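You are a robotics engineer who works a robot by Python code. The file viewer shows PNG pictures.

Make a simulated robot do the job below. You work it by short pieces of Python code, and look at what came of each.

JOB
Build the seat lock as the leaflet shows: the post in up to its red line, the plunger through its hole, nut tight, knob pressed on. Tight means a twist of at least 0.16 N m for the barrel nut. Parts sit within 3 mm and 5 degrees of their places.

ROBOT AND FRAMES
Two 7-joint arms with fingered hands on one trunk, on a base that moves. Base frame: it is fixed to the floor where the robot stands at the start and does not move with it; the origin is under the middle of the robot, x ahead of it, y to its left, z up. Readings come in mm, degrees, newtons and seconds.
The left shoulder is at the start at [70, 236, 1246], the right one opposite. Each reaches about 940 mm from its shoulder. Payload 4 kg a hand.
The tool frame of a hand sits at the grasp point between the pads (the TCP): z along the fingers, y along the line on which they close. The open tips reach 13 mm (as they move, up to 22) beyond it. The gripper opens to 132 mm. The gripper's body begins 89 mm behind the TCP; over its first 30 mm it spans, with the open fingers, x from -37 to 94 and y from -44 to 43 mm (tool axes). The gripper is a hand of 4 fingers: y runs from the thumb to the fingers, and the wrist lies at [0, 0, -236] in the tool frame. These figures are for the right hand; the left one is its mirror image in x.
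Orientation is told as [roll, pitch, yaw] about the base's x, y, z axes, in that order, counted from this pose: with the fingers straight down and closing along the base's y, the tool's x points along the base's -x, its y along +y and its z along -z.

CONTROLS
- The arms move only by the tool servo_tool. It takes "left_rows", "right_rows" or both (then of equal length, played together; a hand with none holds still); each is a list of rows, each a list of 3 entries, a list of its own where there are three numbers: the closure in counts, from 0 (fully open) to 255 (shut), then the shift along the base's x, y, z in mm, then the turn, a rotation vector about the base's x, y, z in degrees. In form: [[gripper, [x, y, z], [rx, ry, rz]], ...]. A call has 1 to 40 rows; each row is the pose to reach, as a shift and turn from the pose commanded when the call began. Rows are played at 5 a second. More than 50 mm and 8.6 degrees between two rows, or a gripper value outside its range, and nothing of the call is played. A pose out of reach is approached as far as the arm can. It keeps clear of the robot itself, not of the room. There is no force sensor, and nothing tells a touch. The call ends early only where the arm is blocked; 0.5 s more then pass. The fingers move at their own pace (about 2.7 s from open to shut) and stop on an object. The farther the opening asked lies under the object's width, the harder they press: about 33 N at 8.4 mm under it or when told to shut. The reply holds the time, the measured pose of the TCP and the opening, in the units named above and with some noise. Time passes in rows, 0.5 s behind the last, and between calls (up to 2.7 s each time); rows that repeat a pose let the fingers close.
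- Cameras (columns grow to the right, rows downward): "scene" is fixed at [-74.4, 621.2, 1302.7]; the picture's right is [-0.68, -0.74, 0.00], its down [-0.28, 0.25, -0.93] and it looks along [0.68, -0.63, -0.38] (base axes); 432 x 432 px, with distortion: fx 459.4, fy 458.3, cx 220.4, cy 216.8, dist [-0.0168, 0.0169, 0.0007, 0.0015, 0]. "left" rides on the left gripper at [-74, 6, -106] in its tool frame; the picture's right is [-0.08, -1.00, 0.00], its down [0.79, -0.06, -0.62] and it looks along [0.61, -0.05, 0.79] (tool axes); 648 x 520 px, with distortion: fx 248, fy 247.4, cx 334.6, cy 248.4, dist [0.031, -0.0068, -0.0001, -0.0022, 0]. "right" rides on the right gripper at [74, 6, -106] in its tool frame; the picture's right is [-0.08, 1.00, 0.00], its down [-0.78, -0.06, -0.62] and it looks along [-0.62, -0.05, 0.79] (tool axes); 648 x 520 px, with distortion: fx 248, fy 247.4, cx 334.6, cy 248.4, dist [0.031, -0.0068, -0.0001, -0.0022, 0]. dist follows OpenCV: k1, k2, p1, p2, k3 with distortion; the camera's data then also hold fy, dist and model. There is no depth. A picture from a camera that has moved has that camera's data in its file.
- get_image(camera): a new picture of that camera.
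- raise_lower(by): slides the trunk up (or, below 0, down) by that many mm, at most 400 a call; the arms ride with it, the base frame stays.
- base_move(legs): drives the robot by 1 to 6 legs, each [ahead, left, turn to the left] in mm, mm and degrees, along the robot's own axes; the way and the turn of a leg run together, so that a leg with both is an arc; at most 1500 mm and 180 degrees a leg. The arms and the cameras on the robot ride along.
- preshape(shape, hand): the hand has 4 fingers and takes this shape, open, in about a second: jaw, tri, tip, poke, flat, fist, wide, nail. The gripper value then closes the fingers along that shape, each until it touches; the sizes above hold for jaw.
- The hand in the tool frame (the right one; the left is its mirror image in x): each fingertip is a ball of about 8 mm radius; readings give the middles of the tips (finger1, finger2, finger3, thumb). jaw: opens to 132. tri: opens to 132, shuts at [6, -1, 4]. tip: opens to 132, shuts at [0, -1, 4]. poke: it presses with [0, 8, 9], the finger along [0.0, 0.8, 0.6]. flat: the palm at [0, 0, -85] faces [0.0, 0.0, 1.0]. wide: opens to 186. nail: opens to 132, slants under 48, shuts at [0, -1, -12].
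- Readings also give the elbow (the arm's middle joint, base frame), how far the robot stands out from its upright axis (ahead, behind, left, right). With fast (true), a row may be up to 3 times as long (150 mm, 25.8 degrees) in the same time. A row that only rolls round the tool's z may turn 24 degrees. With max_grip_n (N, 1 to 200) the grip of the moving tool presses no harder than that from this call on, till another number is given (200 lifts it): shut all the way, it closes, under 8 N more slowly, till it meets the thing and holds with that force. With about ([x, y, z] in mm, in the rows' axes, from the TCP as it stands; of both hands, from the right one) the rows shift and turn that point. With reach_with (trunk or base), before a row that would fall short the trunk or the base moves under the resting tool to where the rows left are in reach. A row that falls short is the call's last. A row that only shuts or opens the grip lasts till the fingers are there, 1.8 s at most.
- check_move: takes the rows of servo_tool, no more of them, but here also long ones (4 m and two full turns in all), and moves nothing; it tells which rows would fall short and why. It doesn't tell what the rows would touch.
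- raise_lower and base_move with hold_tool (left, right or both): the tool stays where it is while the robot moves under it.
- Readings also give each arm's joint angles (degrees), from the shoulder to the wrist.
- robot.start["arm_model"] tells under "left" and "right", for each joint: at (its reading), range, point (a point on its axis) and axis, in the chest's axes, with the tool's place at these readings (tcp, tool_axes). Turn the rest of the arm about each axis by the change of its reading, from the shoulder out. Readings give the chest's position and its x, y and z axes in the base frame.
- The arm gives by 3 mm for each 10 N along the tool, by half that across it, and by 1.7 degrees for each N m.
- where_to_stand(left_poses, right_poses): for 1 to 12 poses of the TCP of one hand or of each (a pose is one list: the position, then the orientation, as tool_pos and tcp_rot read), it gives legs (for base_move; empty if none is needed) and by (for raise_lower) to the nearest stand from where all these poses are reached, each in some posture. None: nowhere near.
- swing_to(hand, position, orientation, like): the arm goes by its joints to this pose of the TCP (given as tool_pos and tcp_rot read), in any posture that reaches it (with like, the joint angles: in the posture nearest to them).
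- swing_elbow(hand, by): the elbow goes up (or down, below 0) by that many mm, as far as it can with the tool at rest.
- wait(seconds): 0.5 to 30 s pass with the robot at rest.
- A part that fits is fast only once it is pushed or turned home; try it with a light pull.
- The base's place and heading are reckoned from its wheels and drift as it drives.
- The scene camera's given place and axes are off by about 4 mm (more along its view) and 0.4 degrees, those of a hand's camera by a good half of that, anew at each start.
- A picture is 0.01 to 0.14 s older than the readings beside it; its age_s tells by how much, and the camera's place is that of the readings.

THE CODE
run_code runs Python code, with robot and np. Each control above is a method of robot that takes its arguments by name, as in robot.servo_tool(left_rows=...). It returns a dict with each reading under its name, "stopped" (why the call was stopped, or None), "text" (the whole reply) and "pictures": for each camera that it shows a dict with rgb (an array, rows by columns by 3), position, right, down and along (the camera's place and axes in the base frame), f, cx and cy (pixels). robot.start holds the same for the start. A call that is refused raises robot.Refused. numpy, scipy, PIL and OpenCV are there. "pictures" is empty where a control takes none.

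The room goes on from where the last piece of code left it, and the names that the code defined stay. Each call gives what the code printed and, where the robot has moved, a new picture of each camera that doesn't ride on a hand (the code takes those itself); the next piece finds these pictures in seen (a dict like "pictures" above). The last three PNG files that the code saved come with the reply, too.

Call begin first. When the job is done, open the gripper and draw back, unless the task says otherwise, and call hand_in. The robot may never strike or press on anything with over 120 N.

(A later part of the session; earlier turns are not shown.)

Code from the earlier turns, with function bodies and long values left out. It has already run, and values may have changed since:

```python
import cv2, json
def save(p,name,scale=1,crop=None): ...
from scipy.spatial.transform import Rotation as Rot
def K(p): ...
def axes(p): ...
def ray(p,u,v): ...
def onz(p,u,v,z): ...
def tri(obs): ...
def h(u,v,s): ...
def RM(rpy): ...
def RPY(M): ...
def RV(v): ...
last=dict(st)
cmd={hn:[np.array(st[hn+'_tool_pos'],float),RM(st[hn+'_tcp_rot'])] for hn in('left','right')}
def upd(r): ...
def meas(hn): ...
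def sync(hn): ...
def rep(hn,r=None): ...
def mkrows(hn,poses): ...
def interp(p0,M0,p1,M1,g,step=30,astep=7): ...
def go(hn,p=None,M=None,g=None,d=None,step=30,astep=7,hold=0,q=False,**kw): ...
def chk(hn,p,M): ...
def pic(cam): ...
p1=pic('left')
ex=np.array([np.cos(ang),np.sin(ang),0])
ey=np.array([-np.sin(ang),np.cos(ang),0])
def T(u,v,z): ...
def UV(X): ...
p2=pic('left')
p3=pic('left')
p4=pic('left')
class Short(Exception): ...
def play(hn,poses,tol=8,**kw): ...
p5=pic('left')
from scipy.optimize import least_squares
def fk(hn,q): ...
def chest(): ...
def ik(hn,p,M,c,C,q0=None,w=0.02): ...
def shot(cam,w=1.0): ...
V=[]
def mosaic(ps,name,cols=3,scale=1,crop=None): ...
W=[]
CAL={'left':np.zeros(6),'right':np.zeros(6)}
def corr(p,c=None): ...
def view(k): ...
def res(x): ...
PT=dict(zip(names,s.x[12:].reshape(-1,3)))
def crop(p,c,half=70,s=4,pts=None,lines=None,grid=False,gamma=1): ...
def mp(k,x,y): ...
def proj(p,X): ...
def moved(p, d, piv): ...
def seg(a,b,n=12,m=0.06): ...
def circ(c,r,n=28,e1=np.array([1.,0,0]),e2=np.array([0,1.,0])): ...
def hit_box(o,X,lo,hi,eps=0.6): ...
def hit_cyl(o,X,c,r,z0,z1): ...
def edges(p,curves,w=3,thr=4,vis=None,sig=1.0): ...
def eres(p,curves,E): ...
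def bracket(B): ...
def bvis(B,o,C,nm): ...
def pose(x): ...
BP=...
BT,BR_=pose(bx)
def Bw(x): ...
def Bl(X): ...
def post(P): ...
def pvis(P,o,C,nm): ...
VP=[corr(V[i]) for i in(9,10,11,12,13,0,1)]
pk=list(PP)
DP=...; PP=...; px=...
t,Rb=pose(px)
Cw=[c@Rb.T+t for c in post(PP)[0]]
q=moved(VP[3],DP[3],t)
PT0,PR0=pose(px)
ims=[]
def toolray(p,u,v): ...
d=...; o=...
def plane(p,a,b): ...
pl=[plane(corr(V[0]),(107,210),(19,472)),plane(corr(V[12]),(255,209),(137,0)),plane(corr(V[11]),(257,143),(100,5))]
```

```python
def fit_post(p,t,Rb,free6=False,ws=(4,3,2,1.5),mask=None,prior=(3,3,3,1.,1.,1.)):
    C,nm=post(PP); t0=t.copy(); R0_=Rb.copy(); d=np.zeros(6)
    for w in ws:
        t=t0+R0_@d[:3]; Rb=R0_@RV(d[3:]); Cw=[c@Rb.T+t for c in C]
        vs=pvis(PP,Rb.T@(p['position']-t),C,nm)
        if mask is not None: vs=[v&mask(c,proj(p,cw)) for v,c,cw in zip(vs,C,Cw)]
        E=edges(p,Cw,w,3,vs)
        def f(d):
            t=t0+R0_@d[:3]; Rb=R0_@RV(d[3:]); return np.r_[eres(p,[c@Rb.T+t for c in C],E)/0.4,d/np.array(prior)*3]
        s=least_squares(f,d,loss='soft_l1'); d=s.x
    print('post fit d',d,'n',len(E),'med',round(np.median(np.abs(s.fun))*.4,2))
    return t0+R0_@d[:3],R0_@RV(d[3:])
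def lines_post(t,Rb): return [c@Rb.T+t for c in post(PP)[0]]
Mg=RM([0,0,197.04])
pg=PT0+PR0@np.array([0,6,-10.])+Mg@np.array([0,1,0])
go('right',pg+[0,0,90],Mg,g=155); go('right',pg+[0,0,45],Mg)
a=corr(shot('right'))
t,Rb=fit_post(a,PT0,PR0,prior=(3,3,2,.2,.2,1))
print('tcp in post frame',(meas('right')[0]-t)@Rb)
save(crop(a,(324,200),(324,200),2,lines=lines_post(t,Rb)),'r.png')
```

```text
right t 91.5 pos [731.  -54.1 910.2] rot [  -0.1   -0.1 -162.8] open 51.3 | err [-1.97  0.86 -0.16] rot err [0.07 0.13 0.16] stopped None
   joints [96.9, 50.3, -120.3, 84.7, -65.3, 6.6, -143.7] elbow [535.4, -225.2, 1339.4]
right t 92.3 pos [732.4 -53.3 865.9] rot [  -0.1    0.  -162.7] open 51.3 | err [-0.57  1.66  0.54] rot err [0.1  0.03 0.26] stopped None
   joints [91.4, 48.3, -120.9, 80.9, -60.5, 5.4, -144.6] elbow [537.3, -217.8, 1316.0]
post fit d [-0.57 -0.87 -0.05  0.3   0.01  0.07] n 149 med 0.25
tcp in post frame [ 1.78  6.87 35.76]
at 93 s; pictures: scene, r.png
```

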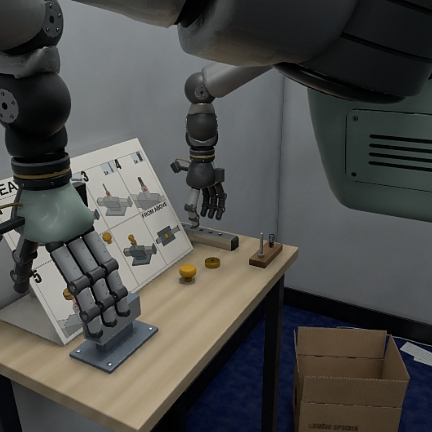

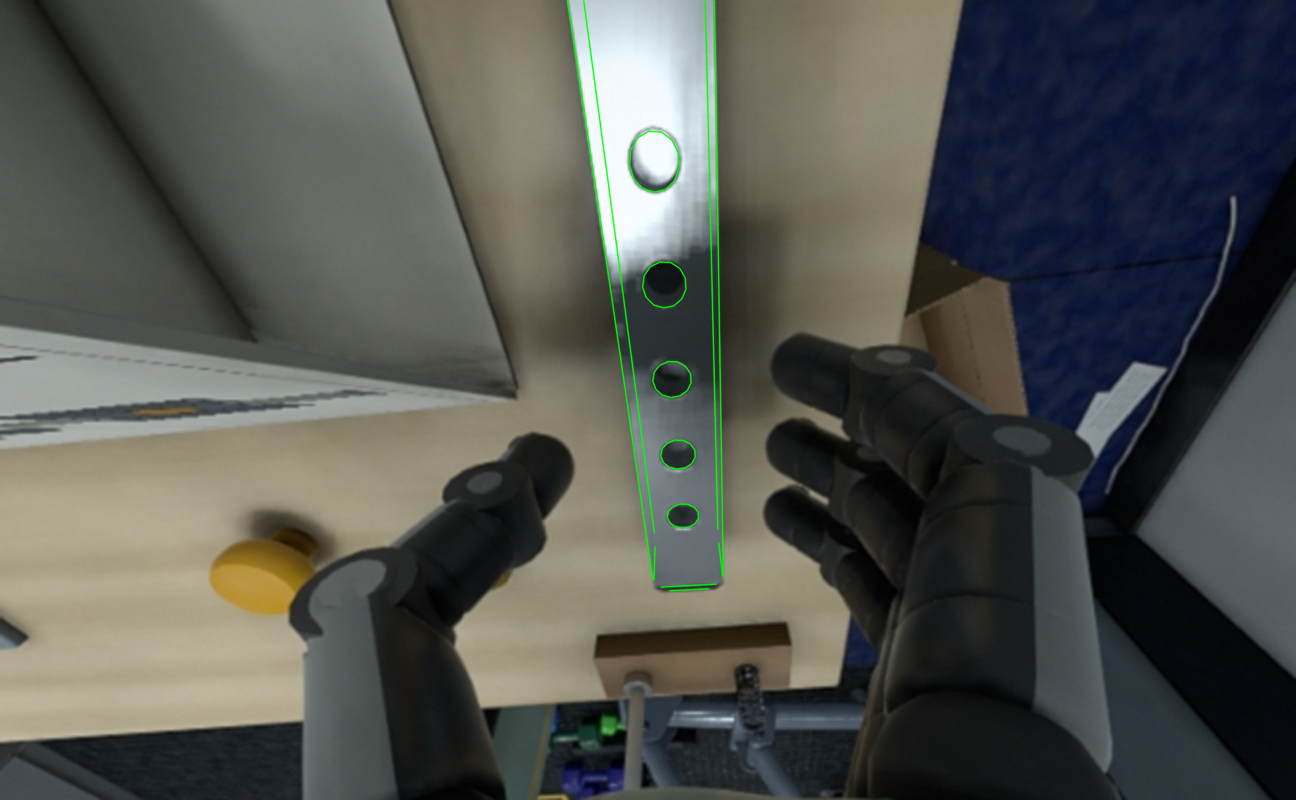

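```python
go('right',d=-2.5*ey+[0,0,-20],step=12); go('right',d=[0,0,-25.5],step=10)
a=corr(shot('right')); t,Rb=fit_post(a,PT0,PR0,prior=(3,3,2,.2,.2,1)); print('tcp in post frame',(meas('right')[0]-t)@Rb)
save(crop(a,(324,200),(324,200),2,lines=lines_post(t,Rb)),'r0.png')
go('right',g=185,hold=1,q=True);go('right',g=222,hold=4); print(last['right_fingertips'])
a=corr(shot('right')); t,Rb=fit_post(a,t,Rb,prior=(3,3,2,.5,.5,1)); print('tcp in post frame',(meas('right')[0]-t)@Rb)
save(crop(a,(324,200),(324,200),2,lines=lines_post(t,Rb)),'r.png')
```

```text
right t 94.0 pos [734.8 -56.1 845.4] rot [  -0.1   -0.1 -162.8] open 51.3 | err [1.05 1.24 0.04] rot err [0.07 0.13 0.16] stopped None
   joints [89.0, 47.3, -121.2, 78.3, -58.3, 5.4, -145.6] elbow [541.7, -210.4, 1305.4]
right t 94.9 pos [732.3 -56.8 821. ] rot [   0.     0.  -162.8] open 51.3 | err [-1.45  0.54  1.14] rot err [ 0.   -0.    0.16] stopped None
   joints [86.0, 46.0, -121.5, 75.6, -55.7, 5.3, -146.3] elbow [543.4, -206.7, 1294.1]
post fit d [-0.58  0.77 -1.39  0.44  0.    0.1 ] n 137 med 0.26
tcp in post frame [-1.93  6.13 -7.52]
right t 99.3 pos [732.  -56.7 820.3] rot [  -0.1    0.1 -162.7] open 25.6 | err [-1.75  0.64  0.44] rot err [ 0.13 -0.07  0.26] stopped None
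   joints [86.0, 46.0, -121.5, 75.8, -55.7, 5.1, -146.2] elbow [543.4, -206.7, 1294.1]
[[22.6, 18.5, 4.5], [0.4, 18.4, 4.8], [-23.1, 20.2, 5.2], [-0.1, -22.4, 3.7]]
post fit d [-1.74 -1.17  2.31 -0.52  0.01  0.4 ] n 138 med 0.28
tcp in post frame [ -0.08   7.9  -11.06]
at 100 s; pictures: scene, r0.png, r.png
```

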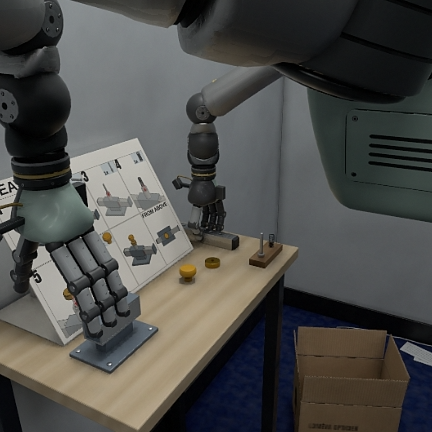

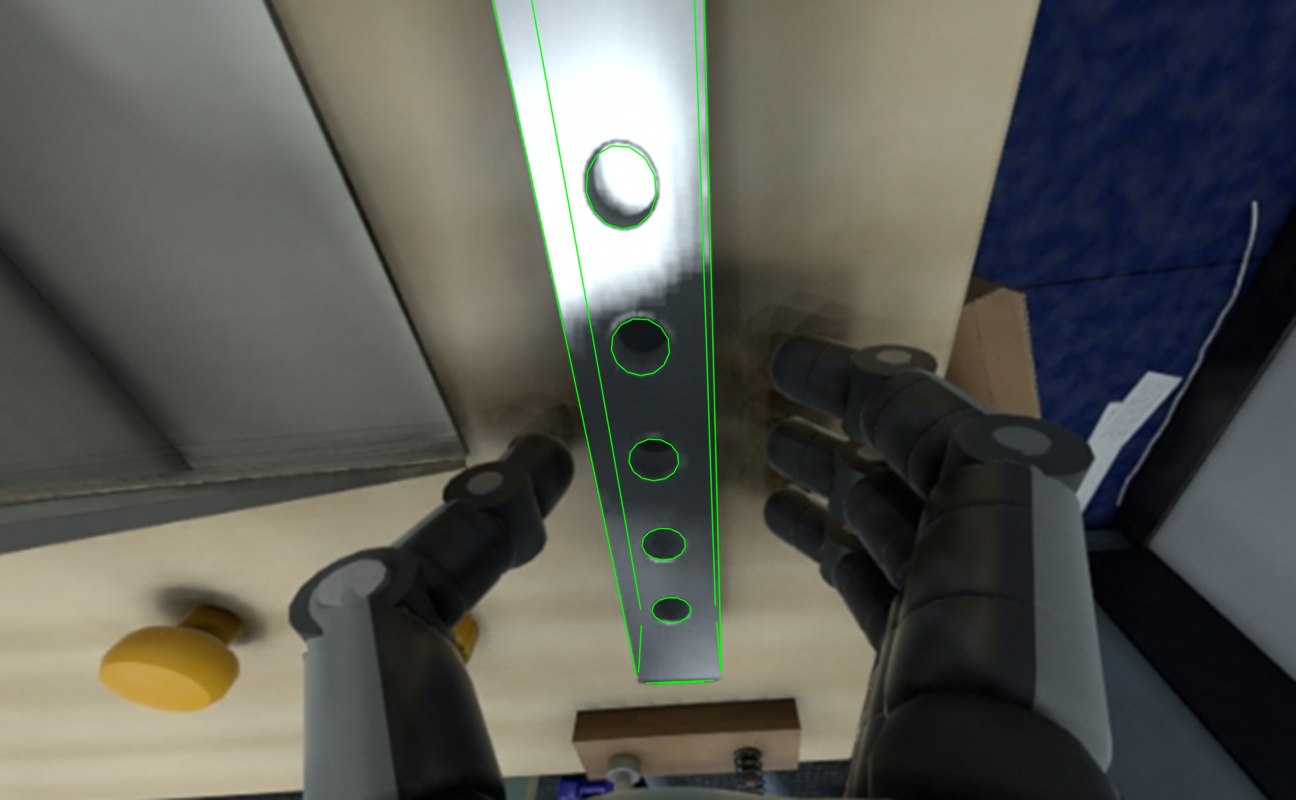

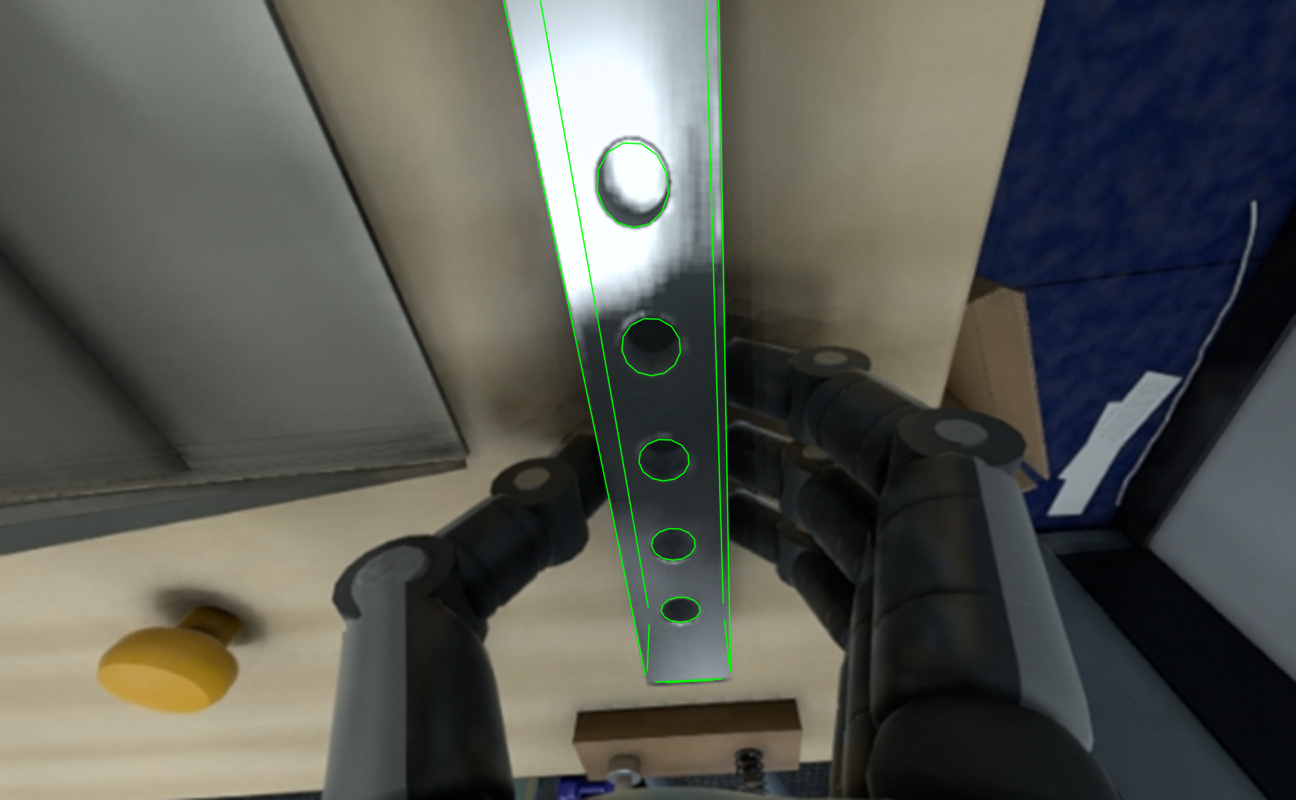

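```python
def inhand(t,Rb,p): tp,M=p['tcp']; return M.T@(t-tp),M.T@Rb
def inworld(H,p): tp,M=p['tcp'] if isinstance(p,dict) else p; return tp+M@H[0],M@H[1]
HP=inhand(t,Rb,a); a0=a
go('right',d=[0,0,15],step=5)
a=corr(shot('right')); t,Rb=fit_post(a,*inworld(HP,a),prior=(3,3,3,3,1,2),ws=(6,4,3,2,1.5)); print(last['right_fingertips'])
save(crop(a,(324,200),(324,200),2,lines=lines_post(t,Rb)),'r.png')
```

```text
right t 101.4 pos [733.6 -58.2 836.5] rot [   0.    -0.3 -162.9] open 25.8 | err [-0.15 -0.86  1.64] rot err [-0.09  0.29  0.06] stopped None
   joints [87.8, 46.9, -121.2, 77.3, -57.6, 5.4, -146.0] elbow [538.8, -210.7, 1298.3]
post fit d [ 1.57  0.67 -1.36  1.76 -0.1  -0.17] n 144 med 0.29
[[22.6, 18.5, 4.5], [0.4, 18.4, 4.8], [-22.6, 18.1, 5.0], [-0.1, -22.4, 3.7]]
at 102 s; pictures: scene, r.png
```

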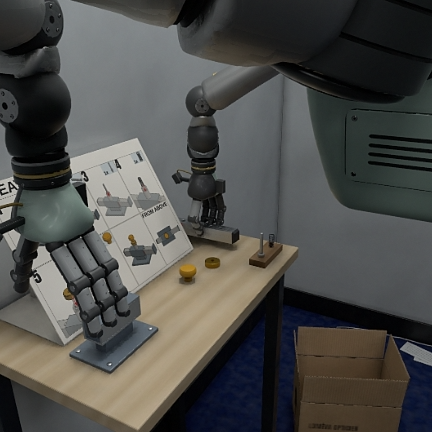

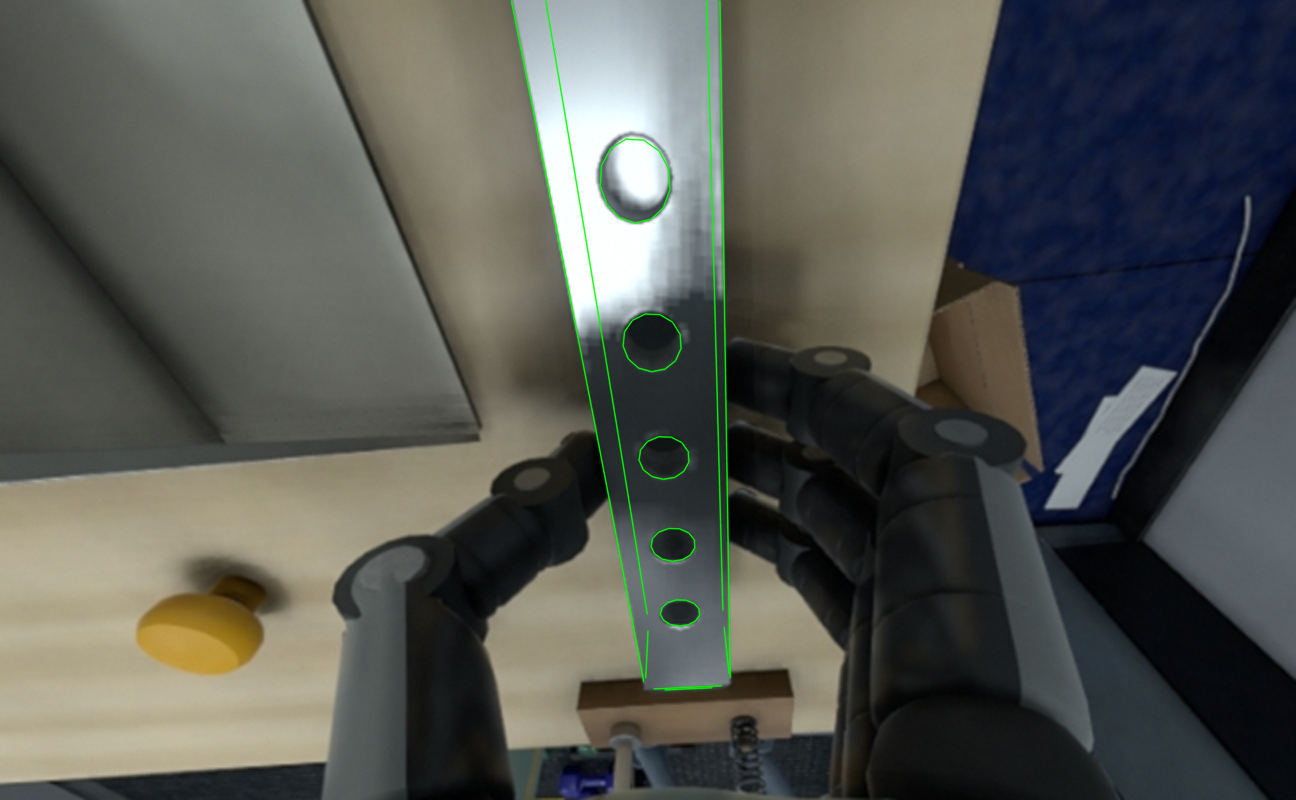

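```python
HP=inhand(t,Rb,a); a1=a
a=corr(shot('right',3)); t,Rb=fit_post(a,*inworld(HP,a),prior=(3,3,3,3,1,2),ws=(4,3,2,1.5))
print(np.abs(a['rgb'][20:340,290:370].astype(float)-a1['rgb'][20:340,290:370]).mean())
go('right',d=[0,0,25],step=8)
a=corr(shot('right',1)); t,Rb=fit_post(a,*inworld(HP,a),prior=(3,3,3,3,1,2),ws=(4,3,2,1.5))
save(crop(a,(324,200),(324,200),2,lines=lines_post(t,Rb)),'r.png')
```

```text
post fit d [ 0.18  0.01 -0.11  0.19 -0.02 -0.04] n 140 med 0.26
6.791497395833333
right t 106.5 pos [731.5 -56.1 861.2] rot [  -0.1   -0.2 -162.9] open 25.7 | err [-2.25  1.24  1.34] rot err [0.04 0.22 0.06] stopped None
   joints [90.6, 48.4, -120.5, 80.0, -60.4, 5.4, -145.4] elbow [539.0, -215.8, 1312.8]
post fit d [-2.08 -1.37 -0.07  0.28  0.03  0.07] n 145 med 0.31
at 108 s; pictures: scene, r.png
```

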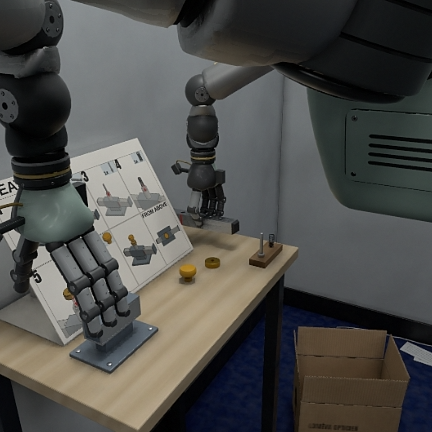

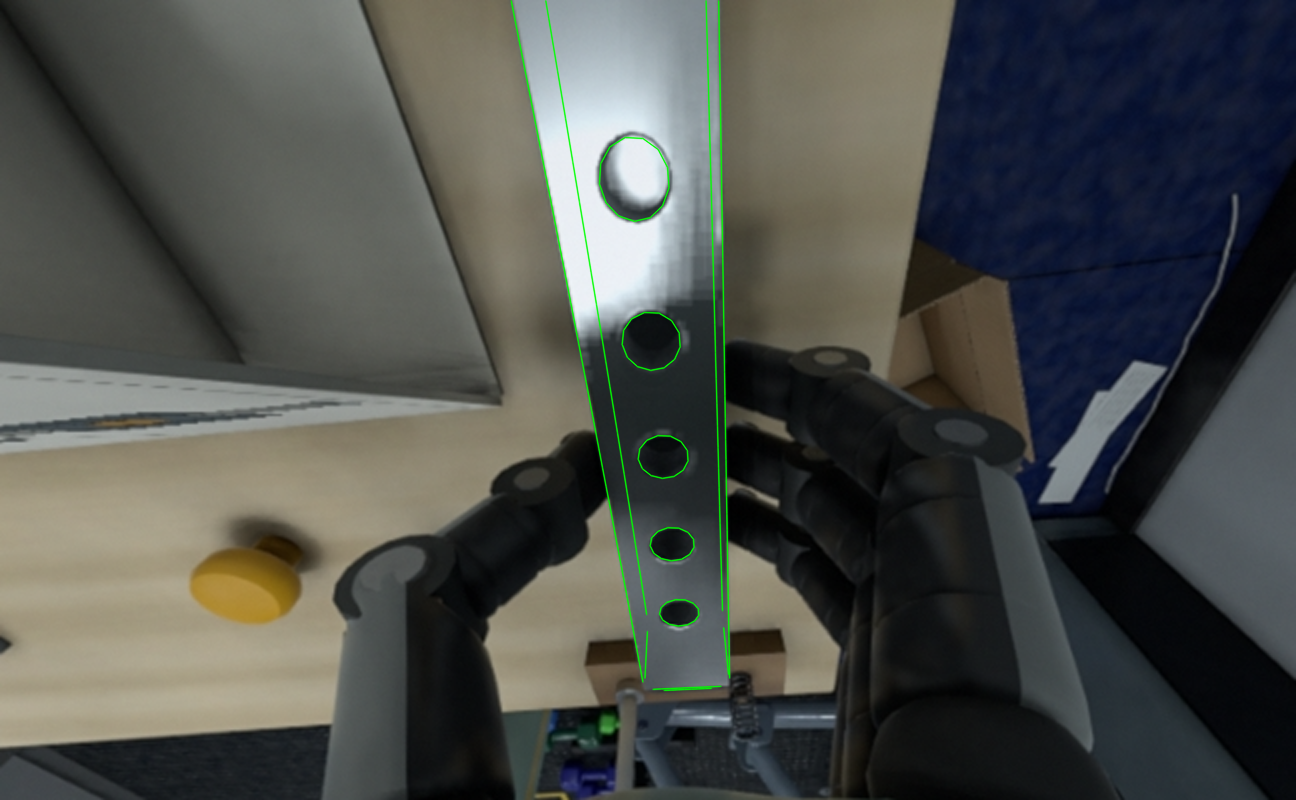

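```python
for p in V+[a0['raw'],a1['raw'],a['raw']]:
    tp,M=p['tcp']; A=axes(p)@M
    if p is V[0]: A0=A
    print(M.T@(p['position']-tp),Rot.from_matrix(A.T@A0).as_rotvec(degrees=True))
for i in range(4):
    p=shot('right',1); tp,M=p['tcp']; print(tp,p['position'],M.T@(p['position']-tp),last['right_joint angles'])
```

```text
[  74.74    5.17 -105.76] [0. 0. 0.]
[  75.52    5.05 -106.2 ] [-0.17 -0.05 -0.15]
[  74.23    5.06 -107.3 ] [-0.28  0.   -0.11]
[  73.88    6.35 -106.58] [-0.25 -0.02 -0.17]
[  73.61    6.56 -105.99] [-0.1  -0.04 -0.2 ]
[  73.76    6.59 -105.72] [-0.12  0.03 -0.16]
[  71.77    7.16 -105.95] [-0.14 -0.12 -0.2 ]
[  71.67    3.44 -105.36] [-0.31  0.07 -0.15]
[  71.82    6.99 -106.24] [ 0.03 -0.07 -0.14]
[  73.05    5.48 -105.31] [-0.24 -0.09 -0.14]
[  72.      6.4  -105.31] [-0.13 -0.06 -0.06]
[  73.12    5.49 -105.95] [-0.24 -0.19 -0.09]
[  72.31    6.25 -106.1 ] [-0.09  0.16 -0.13]
[  73.12    7.26 -105.2 ] [-0.23 -0.06 -0.06]
[  73.48    6.62 -107.18] [-0.23 -0.23 -0.02]
[  72.03    4.99 -106.49] [-0.16  0.01 -0.13]
[  73.22    7.24 -106.5 ] [-0.1   0.   -0.23]
[731.6 -56.  860.9] [804.3 -41.5 966.9] [  73.19    7.33 -106.4 ] [90.6, 48.3, -120.6, 79.9, -60.4, 5.5, -145.4]
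[731.6 -56.  860.9] [804.3 -41.5 966.9] [  73.19    7.33 -106.4 ] [90.6, 48.3, -120.6, 79.9, -60.4, 5.5, -145.4]
[731.6 -56.  860.9] [804.3 -41.5 966.9] [  73.19    7.33 -106.4 ] [90.6, 48.3, -120.6, 79.9, -60.4, 5.5, -145.4]
[731.6 -56.  860.9] [804.3 -41.5 966.9] [  73.19    7.33 -106.4 ] [90.6, 48.3, -120.6, 79.9, -60.4, 5.5, -145.4]
at 112 s; pictures: scene
```

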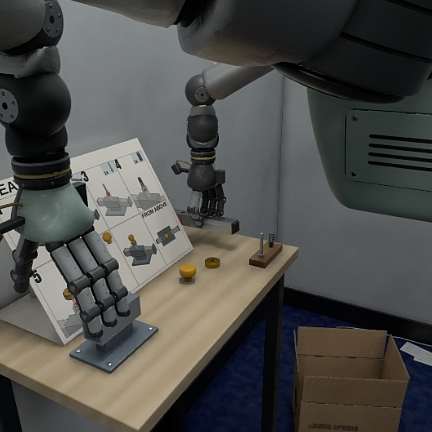

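```python
CT={}
for cam,ps in(('right',V),('left',W+[p1,p2,p3,p4,p5])):
    pos=np.mean([p['tcp'][1].T@(p['position']-p['tcp'][0]) for p in ps],0)
    Am=Rot.from_matrix([(axes(p)@p['tcp'][1]).T for p in ps]).mean().as_matrix().T
    CT[cam]=(pos,Am); print(cam,pos,Am)
CT['right']=(np.array([74,6,-106.]),CT['right'][1]); CT['left']=(np.array([-74,6,-106.]),CT['left'][1])
def pic(cam):
    p=robot.get_image(camera=cam)['pictures'][cam]
    if cam!='scene': p['tcp']=meas(cam); p['cam']=cam; p['cmd']=(cmd[cam][0].copy(),cmd[cam][1].copy())
    return p
def corr(p,c=None):
    if 'raw' in p: p=p['raw']
    cam=p['cam']
    if c is None: c=CAL[cam]
    cp,cA=CT[cam]; tp,M=p['tcp']
    M2=axes(p).T@cA; M=Rot.from_matrix([M,M2]).mean().as_matrix(); tp=(tp+p['position']-M@cp)/2
    A=cA@M.T; q=dict(p); q['raw']=p; q['tcp']=(tp,M)
    q['position']=tp+M@cp+A.T@c[:3]; B=RV(c[3:])@A; q['right'],q['down'],q['along']=B; q['A']=B
    return q
a=corr(a); t,Rb=fit_post(a,t,Rb,prior=(3,3,3,3,1,2)); HP=inhand(t,Rb,a); print(HP[0],Rot.from_matrix(Rb@RV([0,0,-107.04])).as_rotvec(degrees=True))
go('right',d=[0,0,65],step=15)
go('right',d=-40*ex,step=15)
print(UV(cmd['right'][0]))
# turn in place by -88 deg
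Mi=RM([0,0,108.9]); go('right',T(625,-270,926),Mi,astep=4)
a=corr(shot('right',1)); t,Rb=fit_post(a,*inworld(HP,a),prior=(3,3,3,3,1,2),ws=(4,3,2,1.5))
save(crop(a,(324,200),(324,200),2,lines=lines_post(t,Rb)),'r.png')
```

```text
right [  73.19    5.95 -105.93] [[-0.08  1.    0.  ]
 [-0.79 -0.06 -0.62]
 [-0.61 -0.05  0.79]]
left [ -73.64    6.13 -105.68] [[-0.08 -1.   -0.  ]
 [ 0.79 -0.06 -0.62]
 [ 0.61 -0.05  0.79]]
post fit d [ 0.63 -0.33 -0.25  0.03  0.   -0.06] n 144 med 0.29
[ 9.31 -0.87 -9.07] [-0.65  2.3   0.15]
right t 113.0 pos [733.8 -56.6 925.7] rot [   0.    -0.2 -162.9] open 26.0 | err [0.05 0.74 0.84] rot err [-0.06  0.19  0.06] stopped None
   joints [97.8, 51.1, -118.6, 84.8, -67.9, 6.9, -144.6] elbow [530.8, -231.8, 1344.8]
right t 113.9 pos [694.5 -69.9 925.3] rot [   0.    -0.2 -162.9] open 25.3 | err [-1.28 -0.    0.44] rot err [-0.06  0.19  0.06] stopped None
   joints [98.5, 57.3, -118.3, 94.9, -68.6, 2.8, -141.4] elbow [511.3, -265.3, 1343.7]
[ 638.64 -284.83  924.86]
right t 118.8 pos [677.9 -59.7 927.4] rot [  0.2   0.  109. ] open 25.2 | err [-0.27  0.4   1.4 ] rot err [-0.06  0.19  0.1 ] stopped None
   joints [92.1, 59.2, -108.7, 98.1, -73.2, -1.3, -51.6] elbow [505.1, -269.1, 1324.2]
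post fit d [ 0.61 -0.75  0.1   2.28  0.15 -0.08] n 148 med 0.3
at 120 s; pictures: scene, r.png
```

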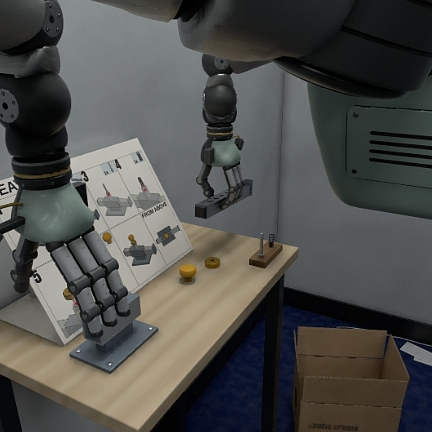

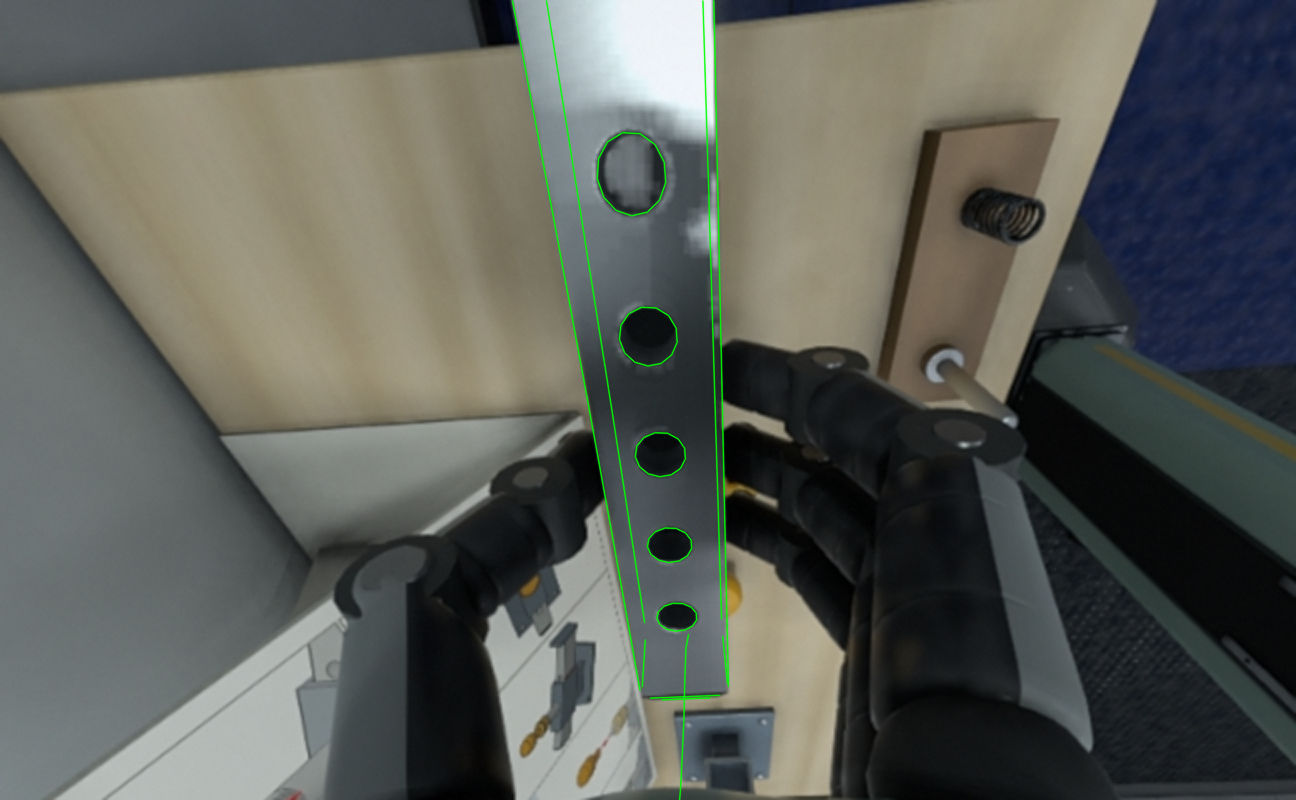

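```python
HP=inhand(t,Rb,a)
def tool_for(H,t,Rb): M=Rb@H[1].T; return t-M@H[0],M
Rp=RV([0,0,18.9])
p,M=tool_for(HP,T(520,-40,935),Rp); go('right',p,M,step=15,astep=2)
p,M=tool_for(HP,T(512,-40,860),Rp); go('right',p,M,step=12)
a=corr(shot('right',1)); t,Rb=fit_post(a,*inworld(HP,a),prior=(3,3,3,3,1,2),ws=(5,3,2,1.5)); HP=inhand(t,Rb,a)
print(UV(t),Rot.from_matrix(Rp.T@Rb).as_rotvec(degrees=True))
save(crop(a,(324,200),(324,200),2,lines=lines_post(t,Rb)),'r.png')
```

```text
right t 124.5 pos [501.6 133.9 927.3] rot [  0.    4.2 109.2] open 25.3 | err [-0.28  0.24  2.2 ] rot err [0.11 0.28 0.25] stopped None
   joints [97.2, 27.3, -115.5, 121.7, -71.9, -6.1, 1.9] elbow [570.4, -95.4, 1349.4]
right t 126.2 pos [494.1 130.8 850.3] rot [ -0.1   4.3 109.1] open 25.3 | err [-0.18 -0.34  0.2 ] rot err [0.04 0.15 0.16] stopped None
   joints [88.0, 25.2, -120.0, 115.3, -66.8, -15.0, -2.2] elbow [571.2, -78.9, 1294.4]
post fit d [ 0.28  0.05 -0.42  0.64  0.06  0.41] n 148 med 0.22
[511.02 -40.01 859.94] [0.69 0.05 0.61]
at 127 s; pictures: scene, r.png
```

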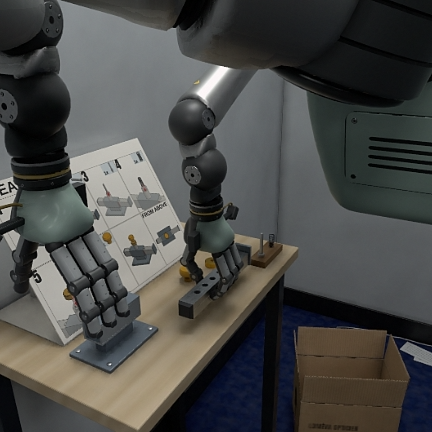

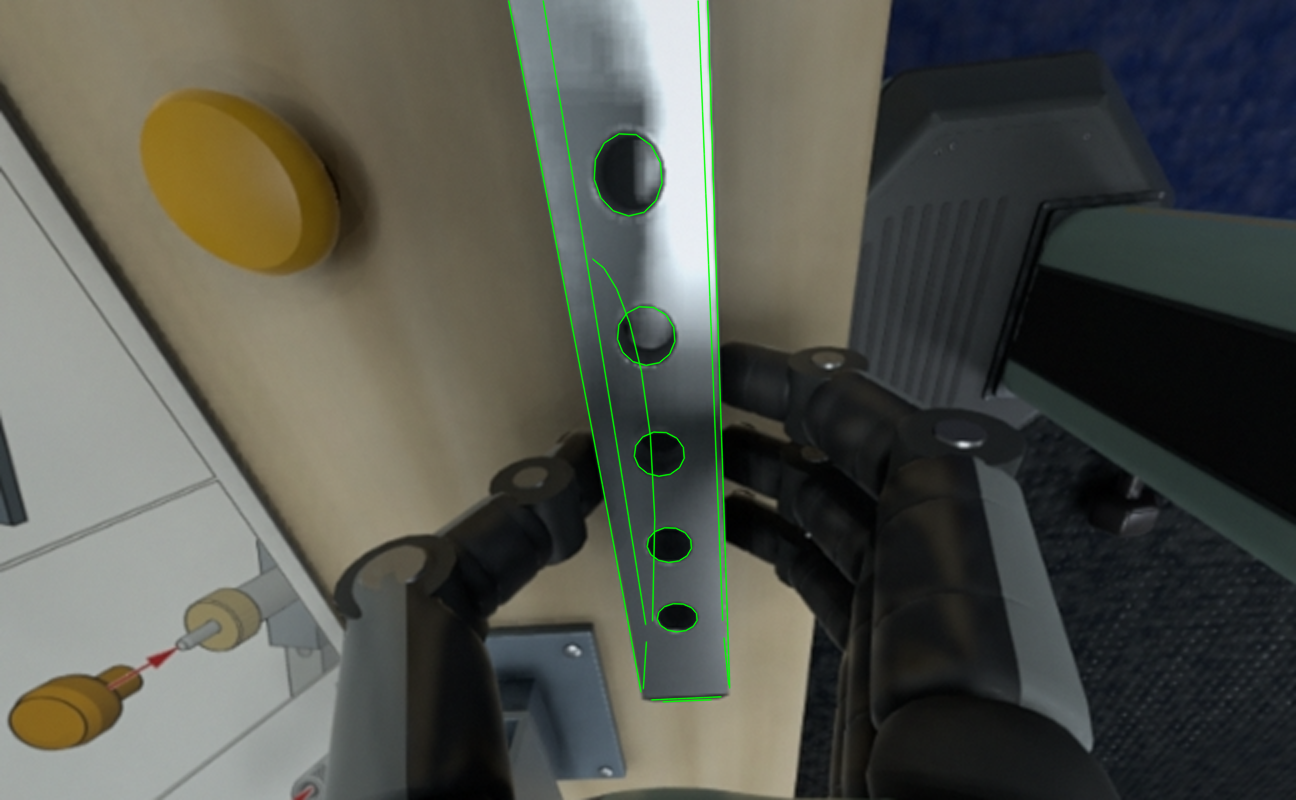

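```python
_proj0=proj
def proj(p,X):
    X=np.atleast_2d(np.array(X,float)); A=p.get('A')
    if A is None: A=axes(p)
    Y=(X-np.array(p['position']))@A.T
    z=np.maximum(Y[:,2],np.hypot(Y[:,0],Y[:,1])/2.2)
    x=Y[:,0]/z; y=Y[:,1]/z; r2=x*x+y*y; k1,k2,p1,p2,k3=p['dist']
    f=1+k1*r2+k2*r2*r2+k3*r2**3
    return np.c_[p['f']*(x*f+2*p1*x*y+p2*(r2+2*x*x))+p['cx'],p['fy']*(y*f+p1*(r2+2*y*y)+2*p2*x*y)+p['cy']]
p,M=tool_for(HP,T(512,-40,838),Rp); go('right',p,M,step=8)
p,M=tool_for(HP,T(512,-40,829.5),Rp); go('right',p,M,step=3,hold=2)
go('right',g=150,hold=4)
a=corr(shot('right',1)); t,Rb=fit_post(a,T(512,-40,830.4),Rp,prior=(3,3,2,.3,.3,2),ws=(6,4,3,2,1.5))
print(UV(t),Rot.from_matrix(Rp.T@Rb).as_rotvec(degrees=True))
save(crop(a,(324,200),(324,200),2,lines=lines_post(t,Rb)),'r.png')
```

```text
right t 128.2 pos [492.6 129.7 827.8] rot [ -0.2   5.1 108.6] open 25.3 | err [-1.53 -1.24 -0.62] rot err [-0.1   0.06  0.08] stopped None
   joints [85.9, 23.7, -121.7, 112.5, -65.2, -16.4, -2.8] elbow [569.3, -72.6, 1286.3]
right t 129.3 pos [493.7 131.6 822. ] rot [ -0.2   5.2 108.7] open 25.8 | err [-0.43  0.66  2.08] rot err [-0.19  0.03  0.18] stopped None
   joints [85.0, 23.1, -121.9, 111.3, -64.9, -16.8, -3.2] elbow [567.2, -73.0, 1281.2]
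right t 131.5 pos [492.7 130.4 821.2] rot [ -0.3   5.2 108.7] open 54.3 | err [-1.43 -0.54  1.28] rot err [-0.16 -0.06  0.19] stopped None
   joints [84.9, 23.1, -122.0, 111.1, -64.8, -16.9, -3.4] elbow [570.8, -71.3, 1277.6]
post fit d [-1.78  0.23  0.08  0.43  0.    0.29] n 147 med 0.23
[510.22 -39.79 830.48] [0.43 0.   0.29]
at 133 s; pictures: scene, r.png
```

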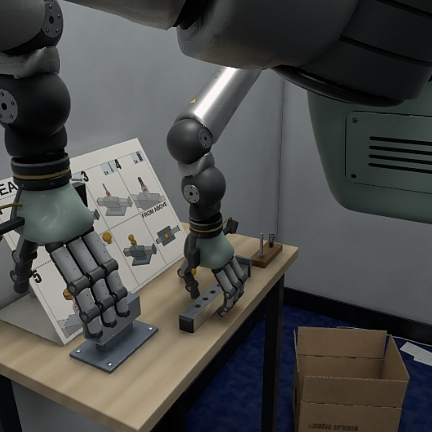

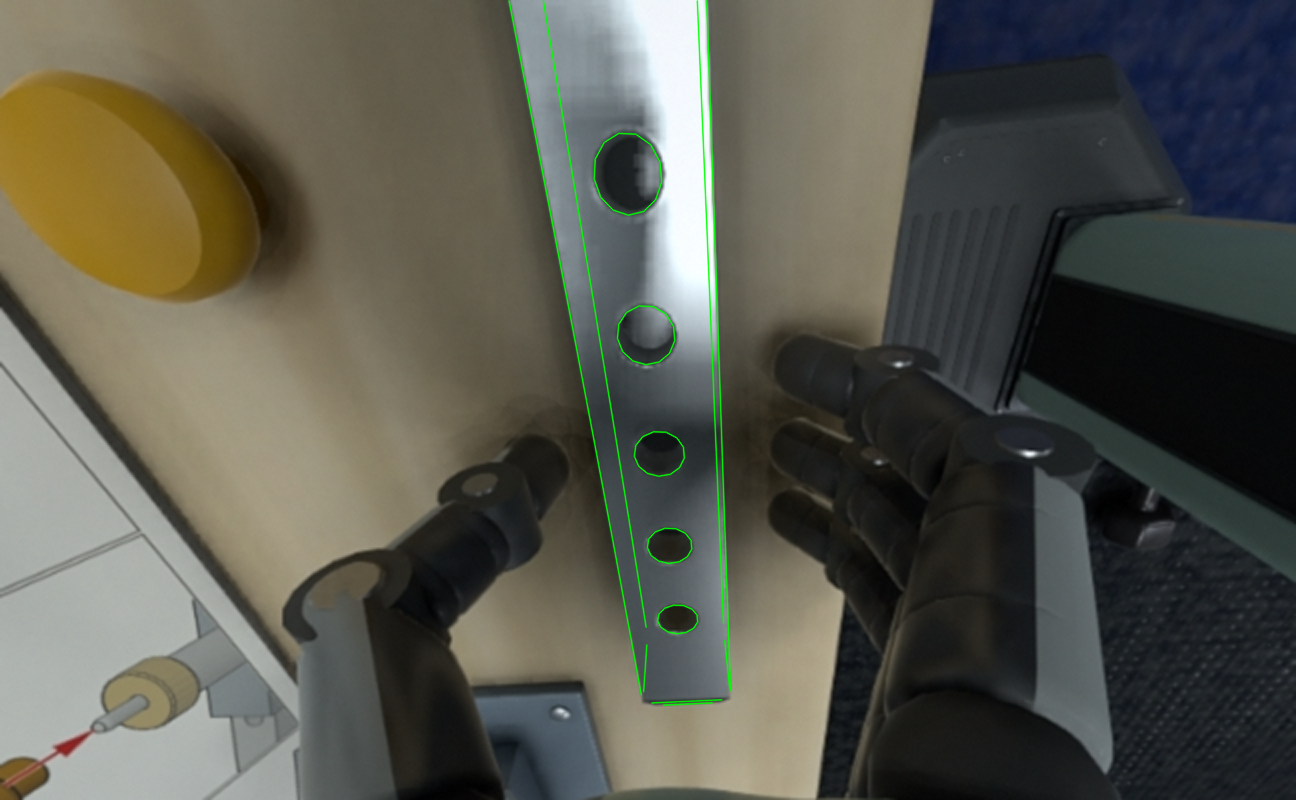

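```python
PT1=t.copy(); PR1=RV([0,0,19.2]); Mi=RM([0,0,109.2])
pg=PT1+PR1@np.array([-0.7,-24,-9.5]); go('right',pg,Mi,step=10,astep=2)
go('right',g=185,hold=1,q=True);go('right',g=225,hold=4); print(last['right_fingertips'])
a=corr(shot('right')); t,Rb=fit_post(a,PT1,PR1,prior=(3,3,2,.5,.3,1)); HP0=inhand(t,Rb,a); a0=a; print(HP0[0],Rot.from_matrix(Rp.T@Rb).as_rotvec(degrees=True))
go('right',d=[0,0,25],step=6)
a=corr(shot('right')); t,Rb=fit_post(a,*inworld(HP0,a),prior=(3,3,3,3,1,2)); HP=inhand(t,Rb,a); print(HP[0],Rot.from_matrix(Rp.T@Rb).as_rotvec(degrees=True))
save(crop(a,(324,200),(324,200),2,lines=lines_post(t,Rb)),'r.png')
```

```text
right t 133.7 pos [503.3  99.7 821.4] rot [  0.    0.1 109.4] open 54.3 | err [-0.84  0.17  0.42] rot err [-0.09 -0.03  0.2 ] stopped None
   joints [85.5, 33.9, -123.1, 114.8, -58.4, -17.8, -13.4] elbow [563.9, -137.9, 1285.2]
right t 136.8 pos [503.4 100.  821. ] rot [  0.1   0.2 109.3] open 24.3 | err [-0.74  0.47  0.02] rot err [-0.22  0.03  0.1 ] stopped None
   joints [85.5, 33.8, -123.1, 114.7, -58.5, -17.7, -13.4] elbow [560.7, -132.6, 1284.0]
[[23.6, 18.0, 5.4], [-0.3, 19.4, 4.7], [-24.1, 19.1, 5.0], [-0.2, -22.5, 2.6]]
post fit d [ 0.69 -0.11 -0.29  0.24 -0.03  0.04] n 158 med 0.2
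[-23.26  -1.16  -9.  ] [ 0.24 -0.02  0.34]
right t 139.3 pos [502.7 100.4 847.2] rot [  0.    0.1 109.3] open 24.3 | err [-1.44  0.87  1.22] rot err [-0.09 -0.03  0.1 ] stopped None
   joints [88.7, 34.5, -122.6, 118.0, -60.4, -16.1, -10.9] elbow [560.6, -138.1, 1300.2]
post fit d [-0.13 -0.03 -0.21  0.25 -0.25  0.01] n 159 med 0.21
[-23.23  -1.04  -8.8 ] [ 0.54 -0.32  0.36]
at 140 s; pictures: scene, r.png
```

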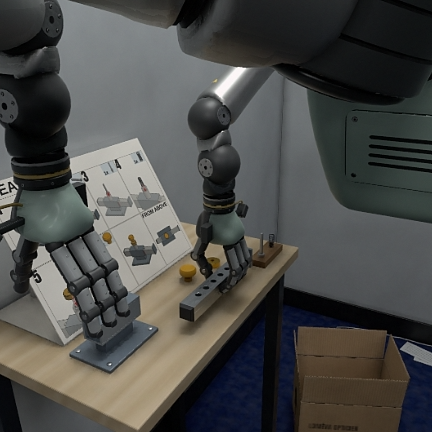

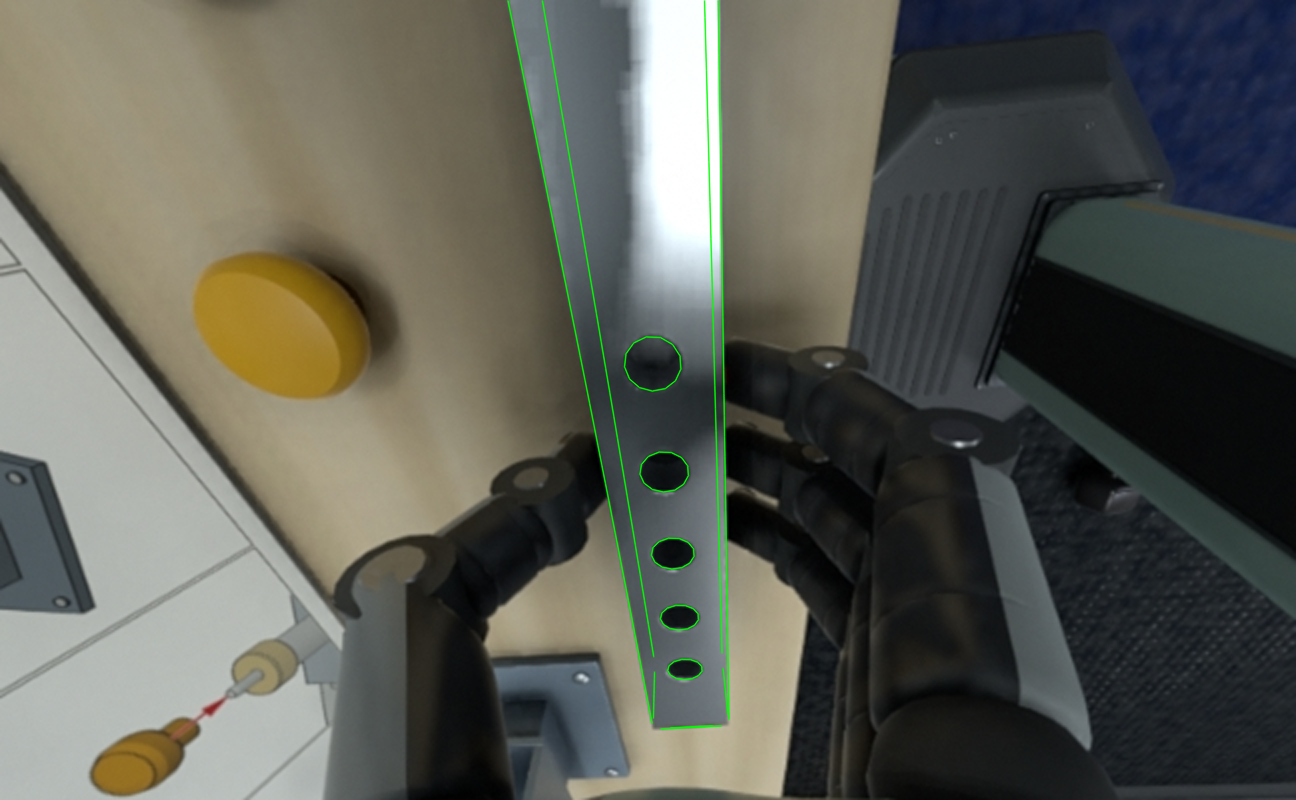

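```python
def yellow_centroid(q,X,half=40):
    c=proj(q,X)[0].round().astype(int); x0=max(0,c[0]-half); y0=max(0,c[1]-half)
    im=q['rgb'][y0:c[1]+half,x0:c[0]+half]; hsv=cv2.cvtColor(im,cv2.COLOR_RGB2HSV); m=(hsv[...,1]>150)&(hsv[...,2]>60)
    n,lab,stt,cen=cv2.connectedComponentsWithStats(m.astype(np.uint8)); i=1+np.argmin(np.linalg.norm(cen[1:]+[x0,y0]-c,axis=1)-0.01*stt[1:,4]); return cen[i]+[x0,y0]
qs=[corr(V[i]) for i in(0,7,9,10,11)]+[a]
print(UV(tri([(q,*yellow_centroid(q,T(607,-95,825),55)) for q in qs])[0]))
mosaic([crop(q,proj(q,T(607,-95,820))[0],50,5,pts=[T(607,-95,z) for z in(800,810,820,830,840)]) for q in qs],'m.png',3)
def fit_br(p,ws=(4,3,2,1.5),mask=None,prior=(2,2,2,.3,.3,.3),verbose=True,d0=None):
    C,nm=bracket(BP); Cw=[Bw(c) for c in C]; d=np.zeros(6) if d0 is None else np.array(d0,float)
    for w in ws:
        q=moved(p,d,BT); vs=bvis(BP,Bl(q['position']),C,nm)
        if mask is not None: vs=[v&mask(c,proj(q,cw),n) for v,c,cw,n in zip(vs,C,Cw,nm)]
        E=edges(q,Cw,w,3,vs)
        s=least_squares(lambda d:np.r_[eres(moved(p,d,BT),Cw,E)/0.4,d/np.array(prior)*2.5],d,loss='soft_l1'); d=s.x
    if verbose: print('bracket fit d',d,'n',len(E),'med',round(np.median(np.abs(s.fun))*.4,2))
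    return moved(p,d,BT),d
LB=[Bw(c) for c in bracket(BP)[0]]
```

```text
[607.51 -97.21 823.36]
at 140 s; pictures: m.png
```

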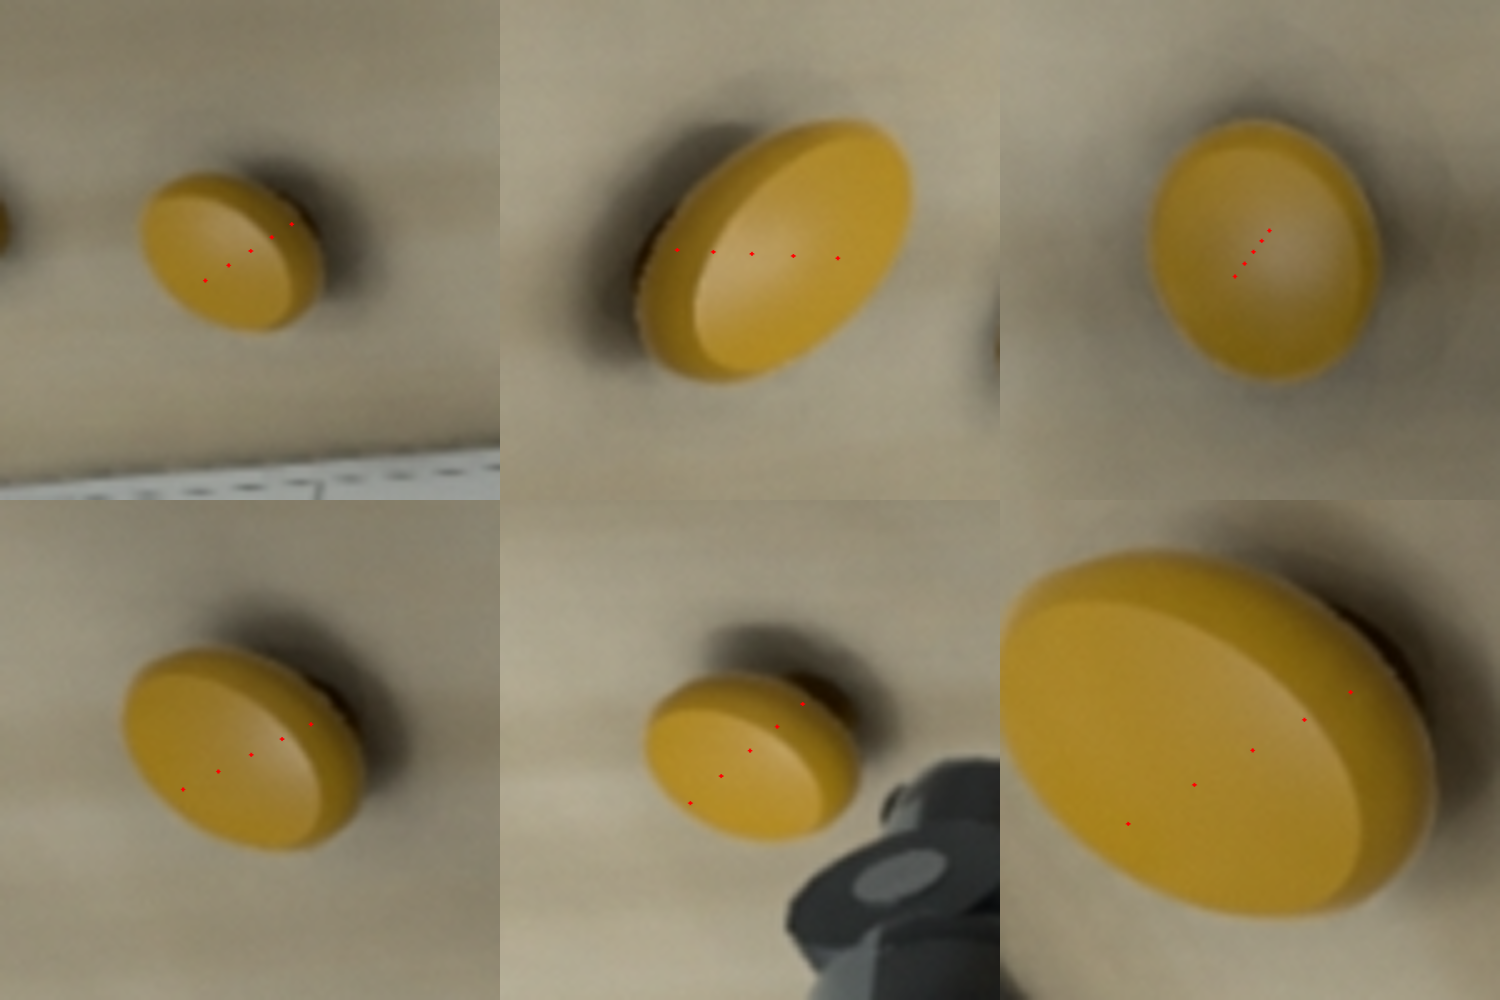

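```python
Rins=BR_@RV([0.35,0,0])
def post_to(y,z=-4.45,x=0,**kw):
    p,M=tool_for(HP,Bw([x,y,z]),Rins); return go('right',p+corrv,M,**kw)
corrv=np.zeros(3)
go('right',d=[0,0,45],step=12)
post_to(-175,15,step=12); post_to(-168,step=6)
a=corr(shot('right')); 
t,Rb=fit_post(a,*inworld(HP,a),prior=(3,3,3,3,1,2)); HP=inhand(t,Rb,a); print(Bl(t),Rot.from_matrix(BR_.T@Rb).as_rotvec(degrees=True))
save(crop(a,(350,330),(110,90),6,lines=lines_post(t,Rb)+LB),'r.png')
save(crop(a,(350,330),(110,90),6),'r0.png')
```

```text
right t 141.4 pos [502.5 100.3 892.7] rot [  0.    0.1 109.3] open 24.3 | err [-1.64  0.77  1.72] rot err [-0.09 -0.03  0.1 ] stopped None
   joints [93.8, 36.3, -119.6, 123.2, -65.1, -12.1, -6.9] elbow [562.4, -147.9, 1331.2]
right t 143.4 pos [582.6 138.5 882.3] rot [  0.3   0.1 109.2] open 24.3 | err [-1.56  0.33  0.39] rot err [0.19 0.05 0.3 ] stopped None
   joints [92.1, 30.7, -118.1, 104.0, -63.5, -4.5, -18.5] elbow [569.2, -111.1, 1327.4]
right t 144.4 pos [581.1 144.3 863.4] rot [  0.3   0.1 109.1] open 24.3 | err [-0.79 -0.5   0.94] rot err [0.19 0.05 0.2 ] stopped None
   joints [89.7, 29.0, -118.5, 101.8, -62.1, -5.9, -19.0] elbow [569.9, -102.2, 1314.9]
post fit d [ 0.06  0.27 -0.29  0.01 -0.15 -0.07] n 152 med 0.23
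[  -1.43 -168.4    -3.39] [ 0.51 -0.22  0.2 ]
at 145 s; pictures: scene, r.png, r0.png
```

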